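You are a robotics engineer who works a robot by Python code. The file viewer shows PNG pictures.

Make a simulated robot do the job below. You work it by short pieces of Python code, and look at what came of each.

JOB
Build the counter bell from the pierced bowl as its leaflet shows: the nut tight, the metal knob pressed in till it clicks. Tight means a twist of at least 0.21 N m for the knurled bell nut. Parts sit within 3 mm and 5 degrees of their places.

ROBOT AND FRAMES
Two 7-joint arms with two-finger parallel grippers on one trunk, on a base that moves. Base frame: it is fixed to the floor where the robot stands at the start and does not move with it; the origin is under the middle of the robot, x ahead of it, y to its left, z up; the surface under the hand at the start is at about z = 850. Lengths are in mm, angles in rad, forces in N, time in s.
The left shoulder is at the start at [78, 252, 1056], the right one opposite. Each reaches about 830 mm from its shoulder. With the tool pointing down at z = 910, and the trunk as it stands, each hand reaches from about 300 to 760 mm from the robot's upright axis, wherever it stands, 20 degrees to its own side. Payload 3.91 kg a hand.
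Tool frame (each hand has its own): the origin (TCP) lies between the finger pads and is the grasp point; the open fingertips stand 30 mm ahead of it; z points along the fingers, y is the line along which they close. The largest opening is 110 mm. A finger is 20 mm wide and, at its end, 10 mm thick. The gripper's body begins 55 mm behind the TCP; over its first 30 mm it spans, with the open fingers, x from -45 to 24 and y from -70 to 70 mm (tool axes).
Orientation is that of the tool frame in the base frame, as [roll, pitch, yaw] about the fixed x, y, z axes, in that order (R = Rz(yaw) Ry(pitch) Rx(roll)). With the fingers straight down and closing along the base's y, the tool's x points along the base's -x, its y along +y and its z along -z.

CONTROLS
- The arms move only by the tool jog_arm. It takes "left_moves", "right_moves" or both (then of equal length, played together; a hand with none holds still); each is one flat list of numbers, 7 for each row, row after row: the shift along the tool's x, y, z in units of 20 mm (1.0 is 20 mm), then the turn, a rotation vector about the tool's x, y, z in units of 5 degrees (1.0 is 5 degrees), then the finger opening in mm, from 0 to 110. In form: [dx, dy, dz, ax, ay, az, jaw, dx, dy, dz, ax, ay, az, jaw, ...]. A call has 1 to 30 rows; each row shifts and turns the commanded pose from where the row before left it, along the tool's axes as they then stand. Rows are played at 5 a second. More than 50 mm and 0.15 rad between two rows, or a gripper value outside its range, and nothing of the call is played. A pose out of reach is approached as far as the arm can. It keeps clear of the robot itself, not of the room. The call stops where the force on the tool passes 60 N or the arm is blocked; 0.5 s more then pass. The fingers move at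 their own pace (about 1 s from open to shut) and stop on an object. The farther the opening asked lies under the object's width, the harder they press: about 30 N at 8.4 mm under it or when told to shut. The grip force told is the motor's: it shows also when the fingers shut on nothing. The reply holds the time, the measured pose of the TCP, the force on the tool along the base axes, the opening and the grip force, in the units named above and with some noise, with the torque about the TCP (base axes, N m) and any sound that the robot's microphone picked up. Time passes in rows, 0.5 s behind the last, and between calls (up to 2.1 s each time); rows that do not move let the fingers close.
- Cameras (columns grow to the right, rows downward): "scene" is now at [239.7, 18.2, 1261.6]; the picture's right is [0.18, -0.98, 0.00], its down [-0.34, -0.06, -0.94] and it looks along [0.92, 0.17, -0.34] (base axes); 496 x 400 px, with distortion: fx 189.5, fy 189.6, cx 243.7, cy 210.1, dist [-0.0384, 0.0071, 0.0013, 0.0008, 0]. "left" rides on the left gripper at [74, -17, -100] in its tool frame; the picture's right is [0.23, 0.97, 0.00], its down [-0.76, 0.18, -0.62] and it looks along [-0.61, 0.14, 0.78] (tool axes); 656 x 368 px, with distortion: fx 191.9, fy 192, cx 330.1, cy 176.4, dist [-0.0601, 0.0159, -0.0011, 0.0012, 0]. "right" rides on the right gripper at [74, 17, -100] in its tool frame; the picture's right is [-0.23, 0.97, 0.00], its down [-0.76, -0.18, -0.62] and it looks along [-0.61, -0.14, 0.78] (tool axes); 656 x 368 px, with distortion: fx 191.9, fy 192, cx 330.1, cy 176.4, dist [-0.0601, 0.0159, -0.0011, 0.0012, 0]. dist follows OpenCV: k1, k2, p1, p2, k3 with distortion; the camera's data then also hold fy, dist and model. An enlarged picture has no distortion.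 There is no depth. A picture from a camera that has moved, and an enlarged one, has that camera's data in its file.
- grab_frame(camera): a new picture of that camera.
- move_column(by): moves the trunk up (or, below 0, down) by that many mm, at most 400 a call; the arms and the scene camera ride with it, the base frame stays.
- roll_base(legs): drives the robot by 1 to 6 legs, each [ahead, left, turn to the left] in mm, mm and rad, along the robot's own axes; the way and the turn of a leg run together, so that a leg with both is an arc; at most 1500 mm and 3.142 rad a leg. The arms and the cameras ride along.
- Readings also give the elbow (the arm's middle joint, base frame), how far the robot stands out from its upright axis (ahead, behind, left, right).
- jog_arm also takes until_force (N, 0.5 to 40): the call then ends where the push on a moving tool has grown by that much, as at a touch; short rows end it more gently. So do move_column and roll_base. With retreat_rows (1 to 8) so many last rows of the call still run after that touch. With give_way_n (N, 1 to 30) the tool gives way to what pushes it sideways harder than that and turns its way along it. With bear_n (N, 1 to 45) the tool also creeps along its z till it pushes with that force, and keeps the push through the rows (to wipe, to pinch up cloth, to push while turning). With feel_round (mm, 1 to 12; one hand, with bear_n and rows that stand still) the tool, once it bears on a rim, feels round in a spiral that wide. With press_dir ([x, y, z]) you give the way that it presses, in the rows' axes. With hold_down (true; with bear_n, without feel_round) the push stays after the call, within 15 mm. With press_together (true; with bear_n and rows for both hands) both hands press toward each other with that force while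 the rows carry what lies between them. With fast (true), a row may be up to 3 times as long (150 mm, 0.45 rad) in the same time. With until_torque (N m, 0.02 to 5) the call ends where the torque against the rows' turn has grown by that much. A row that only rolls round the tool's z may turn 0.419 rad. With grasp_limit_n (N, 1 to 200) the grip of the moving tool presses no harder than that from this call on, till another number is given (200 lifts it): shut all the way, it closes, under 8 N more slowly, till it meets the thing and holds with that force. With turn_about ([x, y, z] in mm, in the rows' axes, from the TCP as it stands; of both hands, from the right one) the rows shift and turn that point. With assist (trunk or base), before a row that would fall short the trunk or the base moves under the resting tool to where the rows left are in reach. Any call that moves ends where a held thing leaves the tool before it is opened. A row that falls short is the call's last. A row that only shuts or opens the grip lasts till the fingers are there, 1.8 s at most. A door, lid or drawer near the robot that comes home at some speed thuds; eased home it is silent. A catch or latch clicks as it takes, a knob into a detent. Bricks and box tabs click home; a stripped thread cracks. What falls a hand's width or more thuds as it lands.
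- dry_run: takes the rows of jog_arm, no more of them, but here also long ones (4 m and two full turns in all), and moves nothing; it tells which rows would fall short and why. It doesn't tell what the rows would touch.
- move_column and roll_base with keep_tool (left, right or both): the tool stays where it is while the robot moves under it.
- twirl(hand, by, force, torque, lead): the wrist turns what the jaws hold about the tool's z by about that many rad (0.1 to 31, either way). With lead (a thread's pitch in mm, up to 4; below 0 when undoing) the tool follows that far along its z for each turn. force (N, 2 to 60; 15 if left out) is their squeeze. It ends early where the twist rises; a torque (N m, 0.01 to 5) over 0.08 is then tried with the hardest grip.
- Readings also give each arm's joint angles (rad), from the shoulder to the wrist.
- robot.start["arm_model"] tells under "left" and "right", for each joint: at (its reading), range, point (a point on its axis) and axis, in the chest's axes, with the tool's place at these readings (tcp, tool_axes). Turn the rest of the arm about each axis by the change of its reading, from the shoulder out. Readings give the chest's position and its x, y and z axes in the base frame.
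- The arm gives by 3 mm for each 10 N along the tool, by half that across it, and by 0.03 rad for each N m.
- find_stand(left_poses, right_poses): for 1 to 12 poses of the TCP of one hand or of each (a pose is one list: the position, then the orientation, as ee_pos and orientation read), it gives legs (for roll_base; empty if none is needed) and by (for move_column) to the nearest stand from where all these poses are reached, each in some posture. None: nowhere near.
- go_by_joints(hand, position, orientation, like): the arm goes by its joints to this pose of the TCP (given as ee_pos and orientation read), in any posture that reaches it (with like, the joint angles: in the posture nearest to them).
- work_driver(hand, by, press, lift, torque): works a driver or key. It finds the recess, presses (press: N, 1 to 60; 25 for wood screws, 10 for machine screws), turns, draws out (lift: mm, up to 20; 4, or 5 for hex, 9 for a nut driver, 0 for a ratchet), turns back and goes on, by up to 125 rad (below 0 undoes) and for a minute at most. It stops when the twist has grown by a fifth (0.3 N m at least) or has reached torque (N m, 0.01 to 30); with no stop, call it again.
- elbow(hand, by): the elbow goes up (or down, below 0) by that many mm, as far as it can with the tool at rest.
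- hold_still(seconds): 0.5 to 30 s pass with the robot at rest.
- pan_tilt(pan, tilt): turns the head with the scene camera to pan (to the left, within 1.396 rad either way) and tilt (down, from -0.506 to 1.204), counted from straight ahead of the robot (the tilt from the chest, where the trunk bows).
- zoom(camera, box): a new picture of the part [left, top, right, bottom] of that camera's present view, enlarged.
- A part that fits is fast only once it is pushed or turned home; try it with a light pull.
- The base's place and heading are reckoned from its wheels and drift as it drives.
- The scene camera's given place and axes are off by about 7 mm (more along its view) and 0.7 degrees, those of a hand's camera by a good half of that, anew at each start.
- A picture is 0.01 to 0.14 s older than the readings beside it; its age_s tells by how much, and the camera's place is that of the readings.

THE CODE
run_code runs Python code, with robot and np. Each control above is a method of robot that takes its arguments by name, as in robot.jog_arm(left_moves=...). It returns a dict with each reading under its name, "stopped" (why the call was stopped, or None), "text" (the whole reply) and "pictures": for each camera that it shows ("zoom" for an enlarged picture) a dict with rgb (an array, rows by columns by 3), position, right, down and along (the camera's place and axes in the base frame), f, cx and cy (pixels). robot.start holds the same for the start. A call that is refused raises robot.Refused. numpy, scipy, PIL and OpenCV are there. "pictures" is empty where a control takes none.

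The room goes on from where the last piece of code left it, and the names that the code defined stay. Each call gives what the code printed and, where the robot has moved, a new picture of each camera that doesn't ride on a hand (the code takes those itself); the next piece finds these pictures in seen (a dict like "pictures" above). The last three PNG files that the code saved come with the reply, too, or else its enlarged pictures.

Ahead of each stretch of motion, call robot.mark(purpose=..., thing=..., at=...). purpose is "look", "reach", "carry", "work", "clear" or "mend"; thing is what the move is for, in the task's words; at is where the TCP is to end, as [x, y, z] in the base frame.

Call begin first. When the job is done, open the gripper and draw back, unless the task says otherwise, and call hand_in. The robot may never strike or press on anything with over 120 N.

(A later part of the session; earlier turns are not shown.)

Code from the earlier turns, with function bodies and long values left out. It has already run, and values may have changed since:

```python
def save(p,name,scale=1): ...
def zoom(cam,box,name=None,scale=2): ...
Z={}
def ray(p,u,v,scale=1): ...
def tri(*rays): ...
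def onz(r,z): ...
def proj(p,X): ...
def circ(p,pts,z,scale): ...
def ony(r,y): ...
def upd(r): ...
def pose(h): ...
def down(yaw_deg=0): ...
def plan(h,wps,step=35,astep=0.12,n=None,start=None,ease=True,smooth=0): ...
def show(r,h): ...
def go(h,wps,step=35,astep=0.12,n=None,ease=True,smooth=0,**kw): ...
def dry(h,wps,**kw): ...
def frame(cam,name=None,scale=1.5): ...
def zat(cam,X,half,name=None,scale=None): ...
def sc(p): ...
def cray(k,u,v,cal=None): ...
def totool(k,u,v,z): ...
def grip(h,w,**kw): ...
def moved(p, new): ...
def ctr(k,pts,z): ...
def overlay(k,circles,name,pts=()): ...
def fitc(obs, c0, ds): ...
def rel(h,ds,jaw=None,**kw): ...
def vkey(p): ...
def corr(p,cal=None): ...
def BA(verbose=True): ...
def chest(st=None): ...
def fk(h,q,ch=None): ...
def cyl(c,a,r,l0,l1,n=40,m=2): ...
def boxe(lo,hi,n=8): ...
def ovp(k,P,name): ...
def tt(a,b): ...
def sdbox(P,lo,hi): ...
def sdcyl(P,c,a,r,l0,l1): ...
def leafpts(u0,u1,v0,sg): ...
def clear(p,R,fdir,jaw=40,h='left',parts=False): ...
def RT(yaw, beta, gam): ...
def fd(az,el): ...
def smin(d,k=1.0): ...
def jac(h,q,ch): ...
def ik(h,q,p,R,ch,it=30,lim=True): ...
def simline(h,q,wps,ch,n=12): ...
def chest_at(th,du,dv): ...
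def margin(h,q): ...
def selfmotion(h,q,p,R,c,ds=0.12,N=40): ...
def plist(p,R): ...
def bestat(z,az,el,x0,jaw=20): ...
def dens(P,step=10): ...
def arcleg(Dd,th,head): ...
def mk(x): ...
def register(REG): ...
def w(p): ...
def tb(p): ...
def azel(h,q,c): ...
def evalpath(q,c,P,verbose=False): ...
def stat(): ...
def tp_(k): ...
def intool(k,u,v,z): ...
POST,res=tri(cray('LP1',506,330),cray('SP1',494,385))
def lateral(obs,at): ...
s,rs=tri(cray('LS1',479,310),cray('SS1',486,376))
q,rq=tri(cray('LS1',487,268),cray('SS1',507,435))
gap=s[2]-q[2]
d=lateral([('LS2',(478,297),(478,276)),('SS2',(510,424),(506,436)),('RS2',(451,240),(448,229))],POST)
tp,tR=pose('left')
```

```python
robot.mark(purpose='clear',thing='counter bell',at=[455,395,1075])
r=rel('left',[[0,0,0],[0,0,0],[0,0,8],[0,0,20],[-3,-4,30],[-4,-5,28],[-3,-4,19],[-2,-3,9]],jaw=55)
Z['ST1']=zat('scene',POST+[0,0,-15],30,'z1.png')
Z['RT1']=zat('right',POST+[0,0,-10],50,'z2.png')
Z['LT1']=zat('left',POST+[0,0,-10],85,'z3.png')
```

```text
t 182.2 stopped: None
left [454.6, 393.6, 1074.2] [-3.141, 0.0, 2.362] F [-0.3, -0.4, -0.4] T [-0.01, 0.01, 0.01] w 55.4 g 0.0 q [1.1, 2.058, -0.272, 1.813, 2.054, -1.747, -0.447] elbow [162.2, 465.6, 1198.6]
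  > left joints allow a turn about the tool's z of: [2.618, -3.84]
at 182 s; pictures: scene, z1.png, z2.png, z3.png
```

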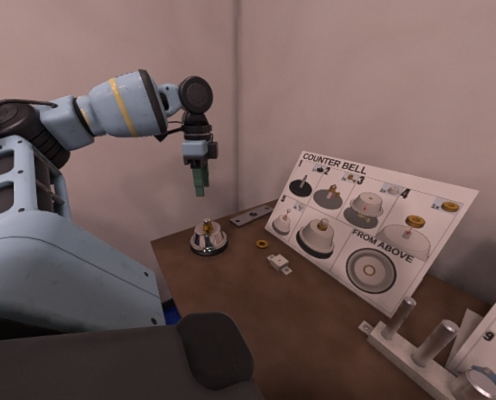

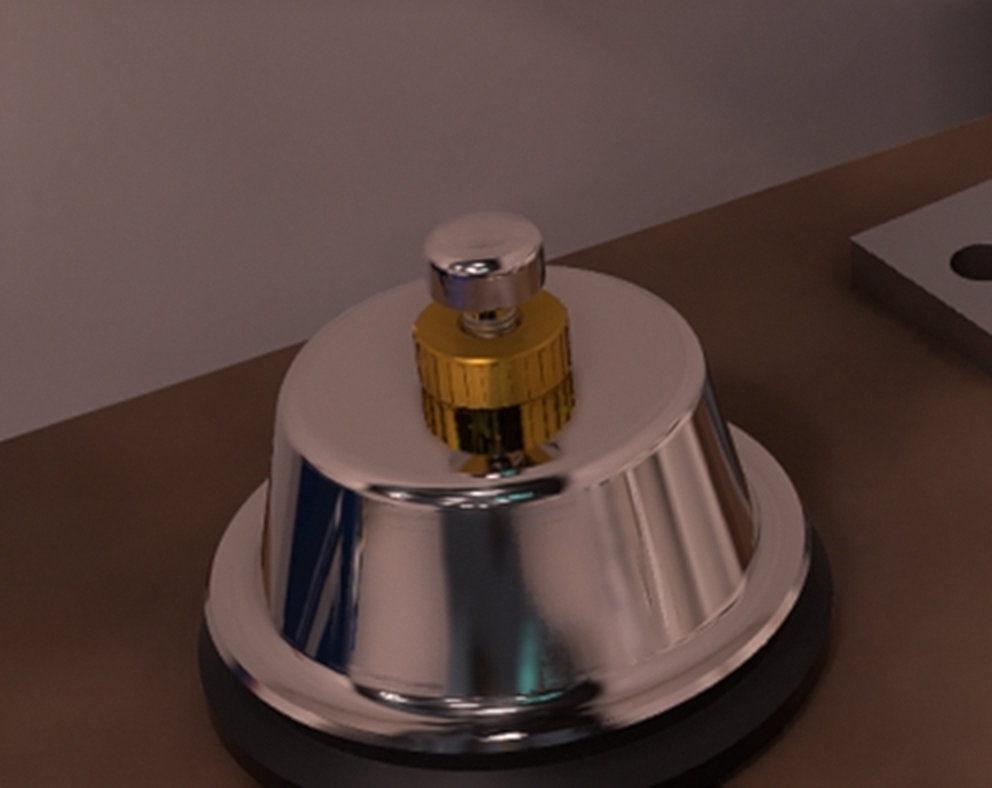

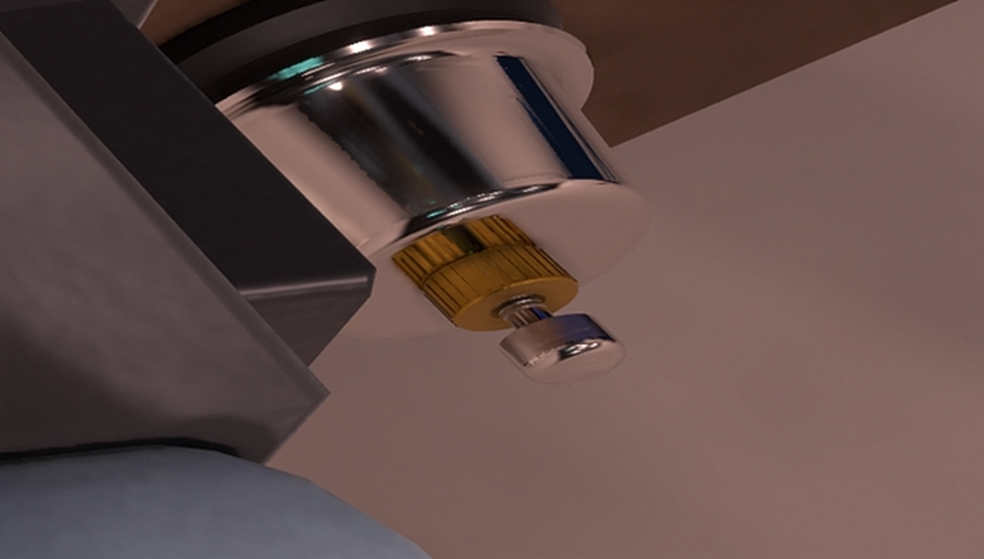

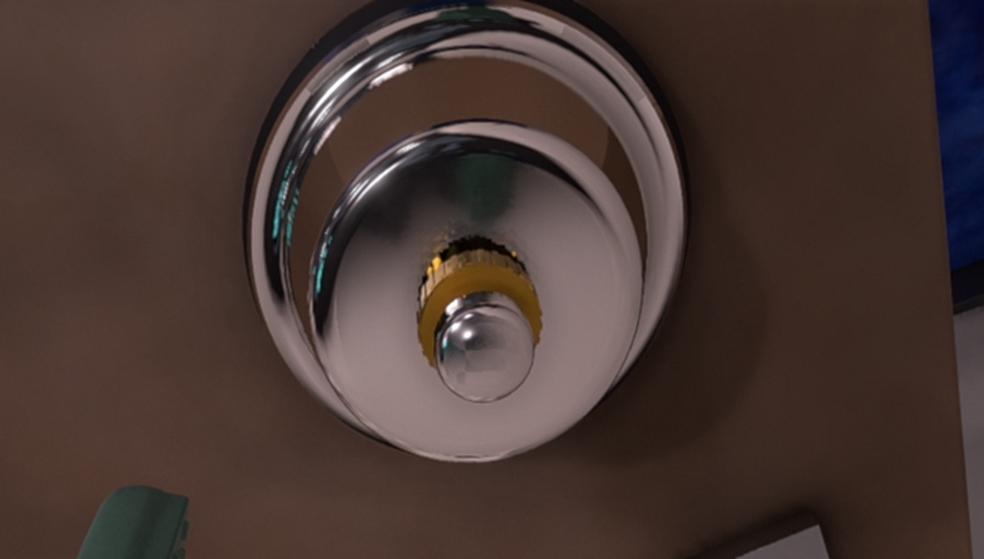

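Request:
hand_in()

```text
Handed in.
```

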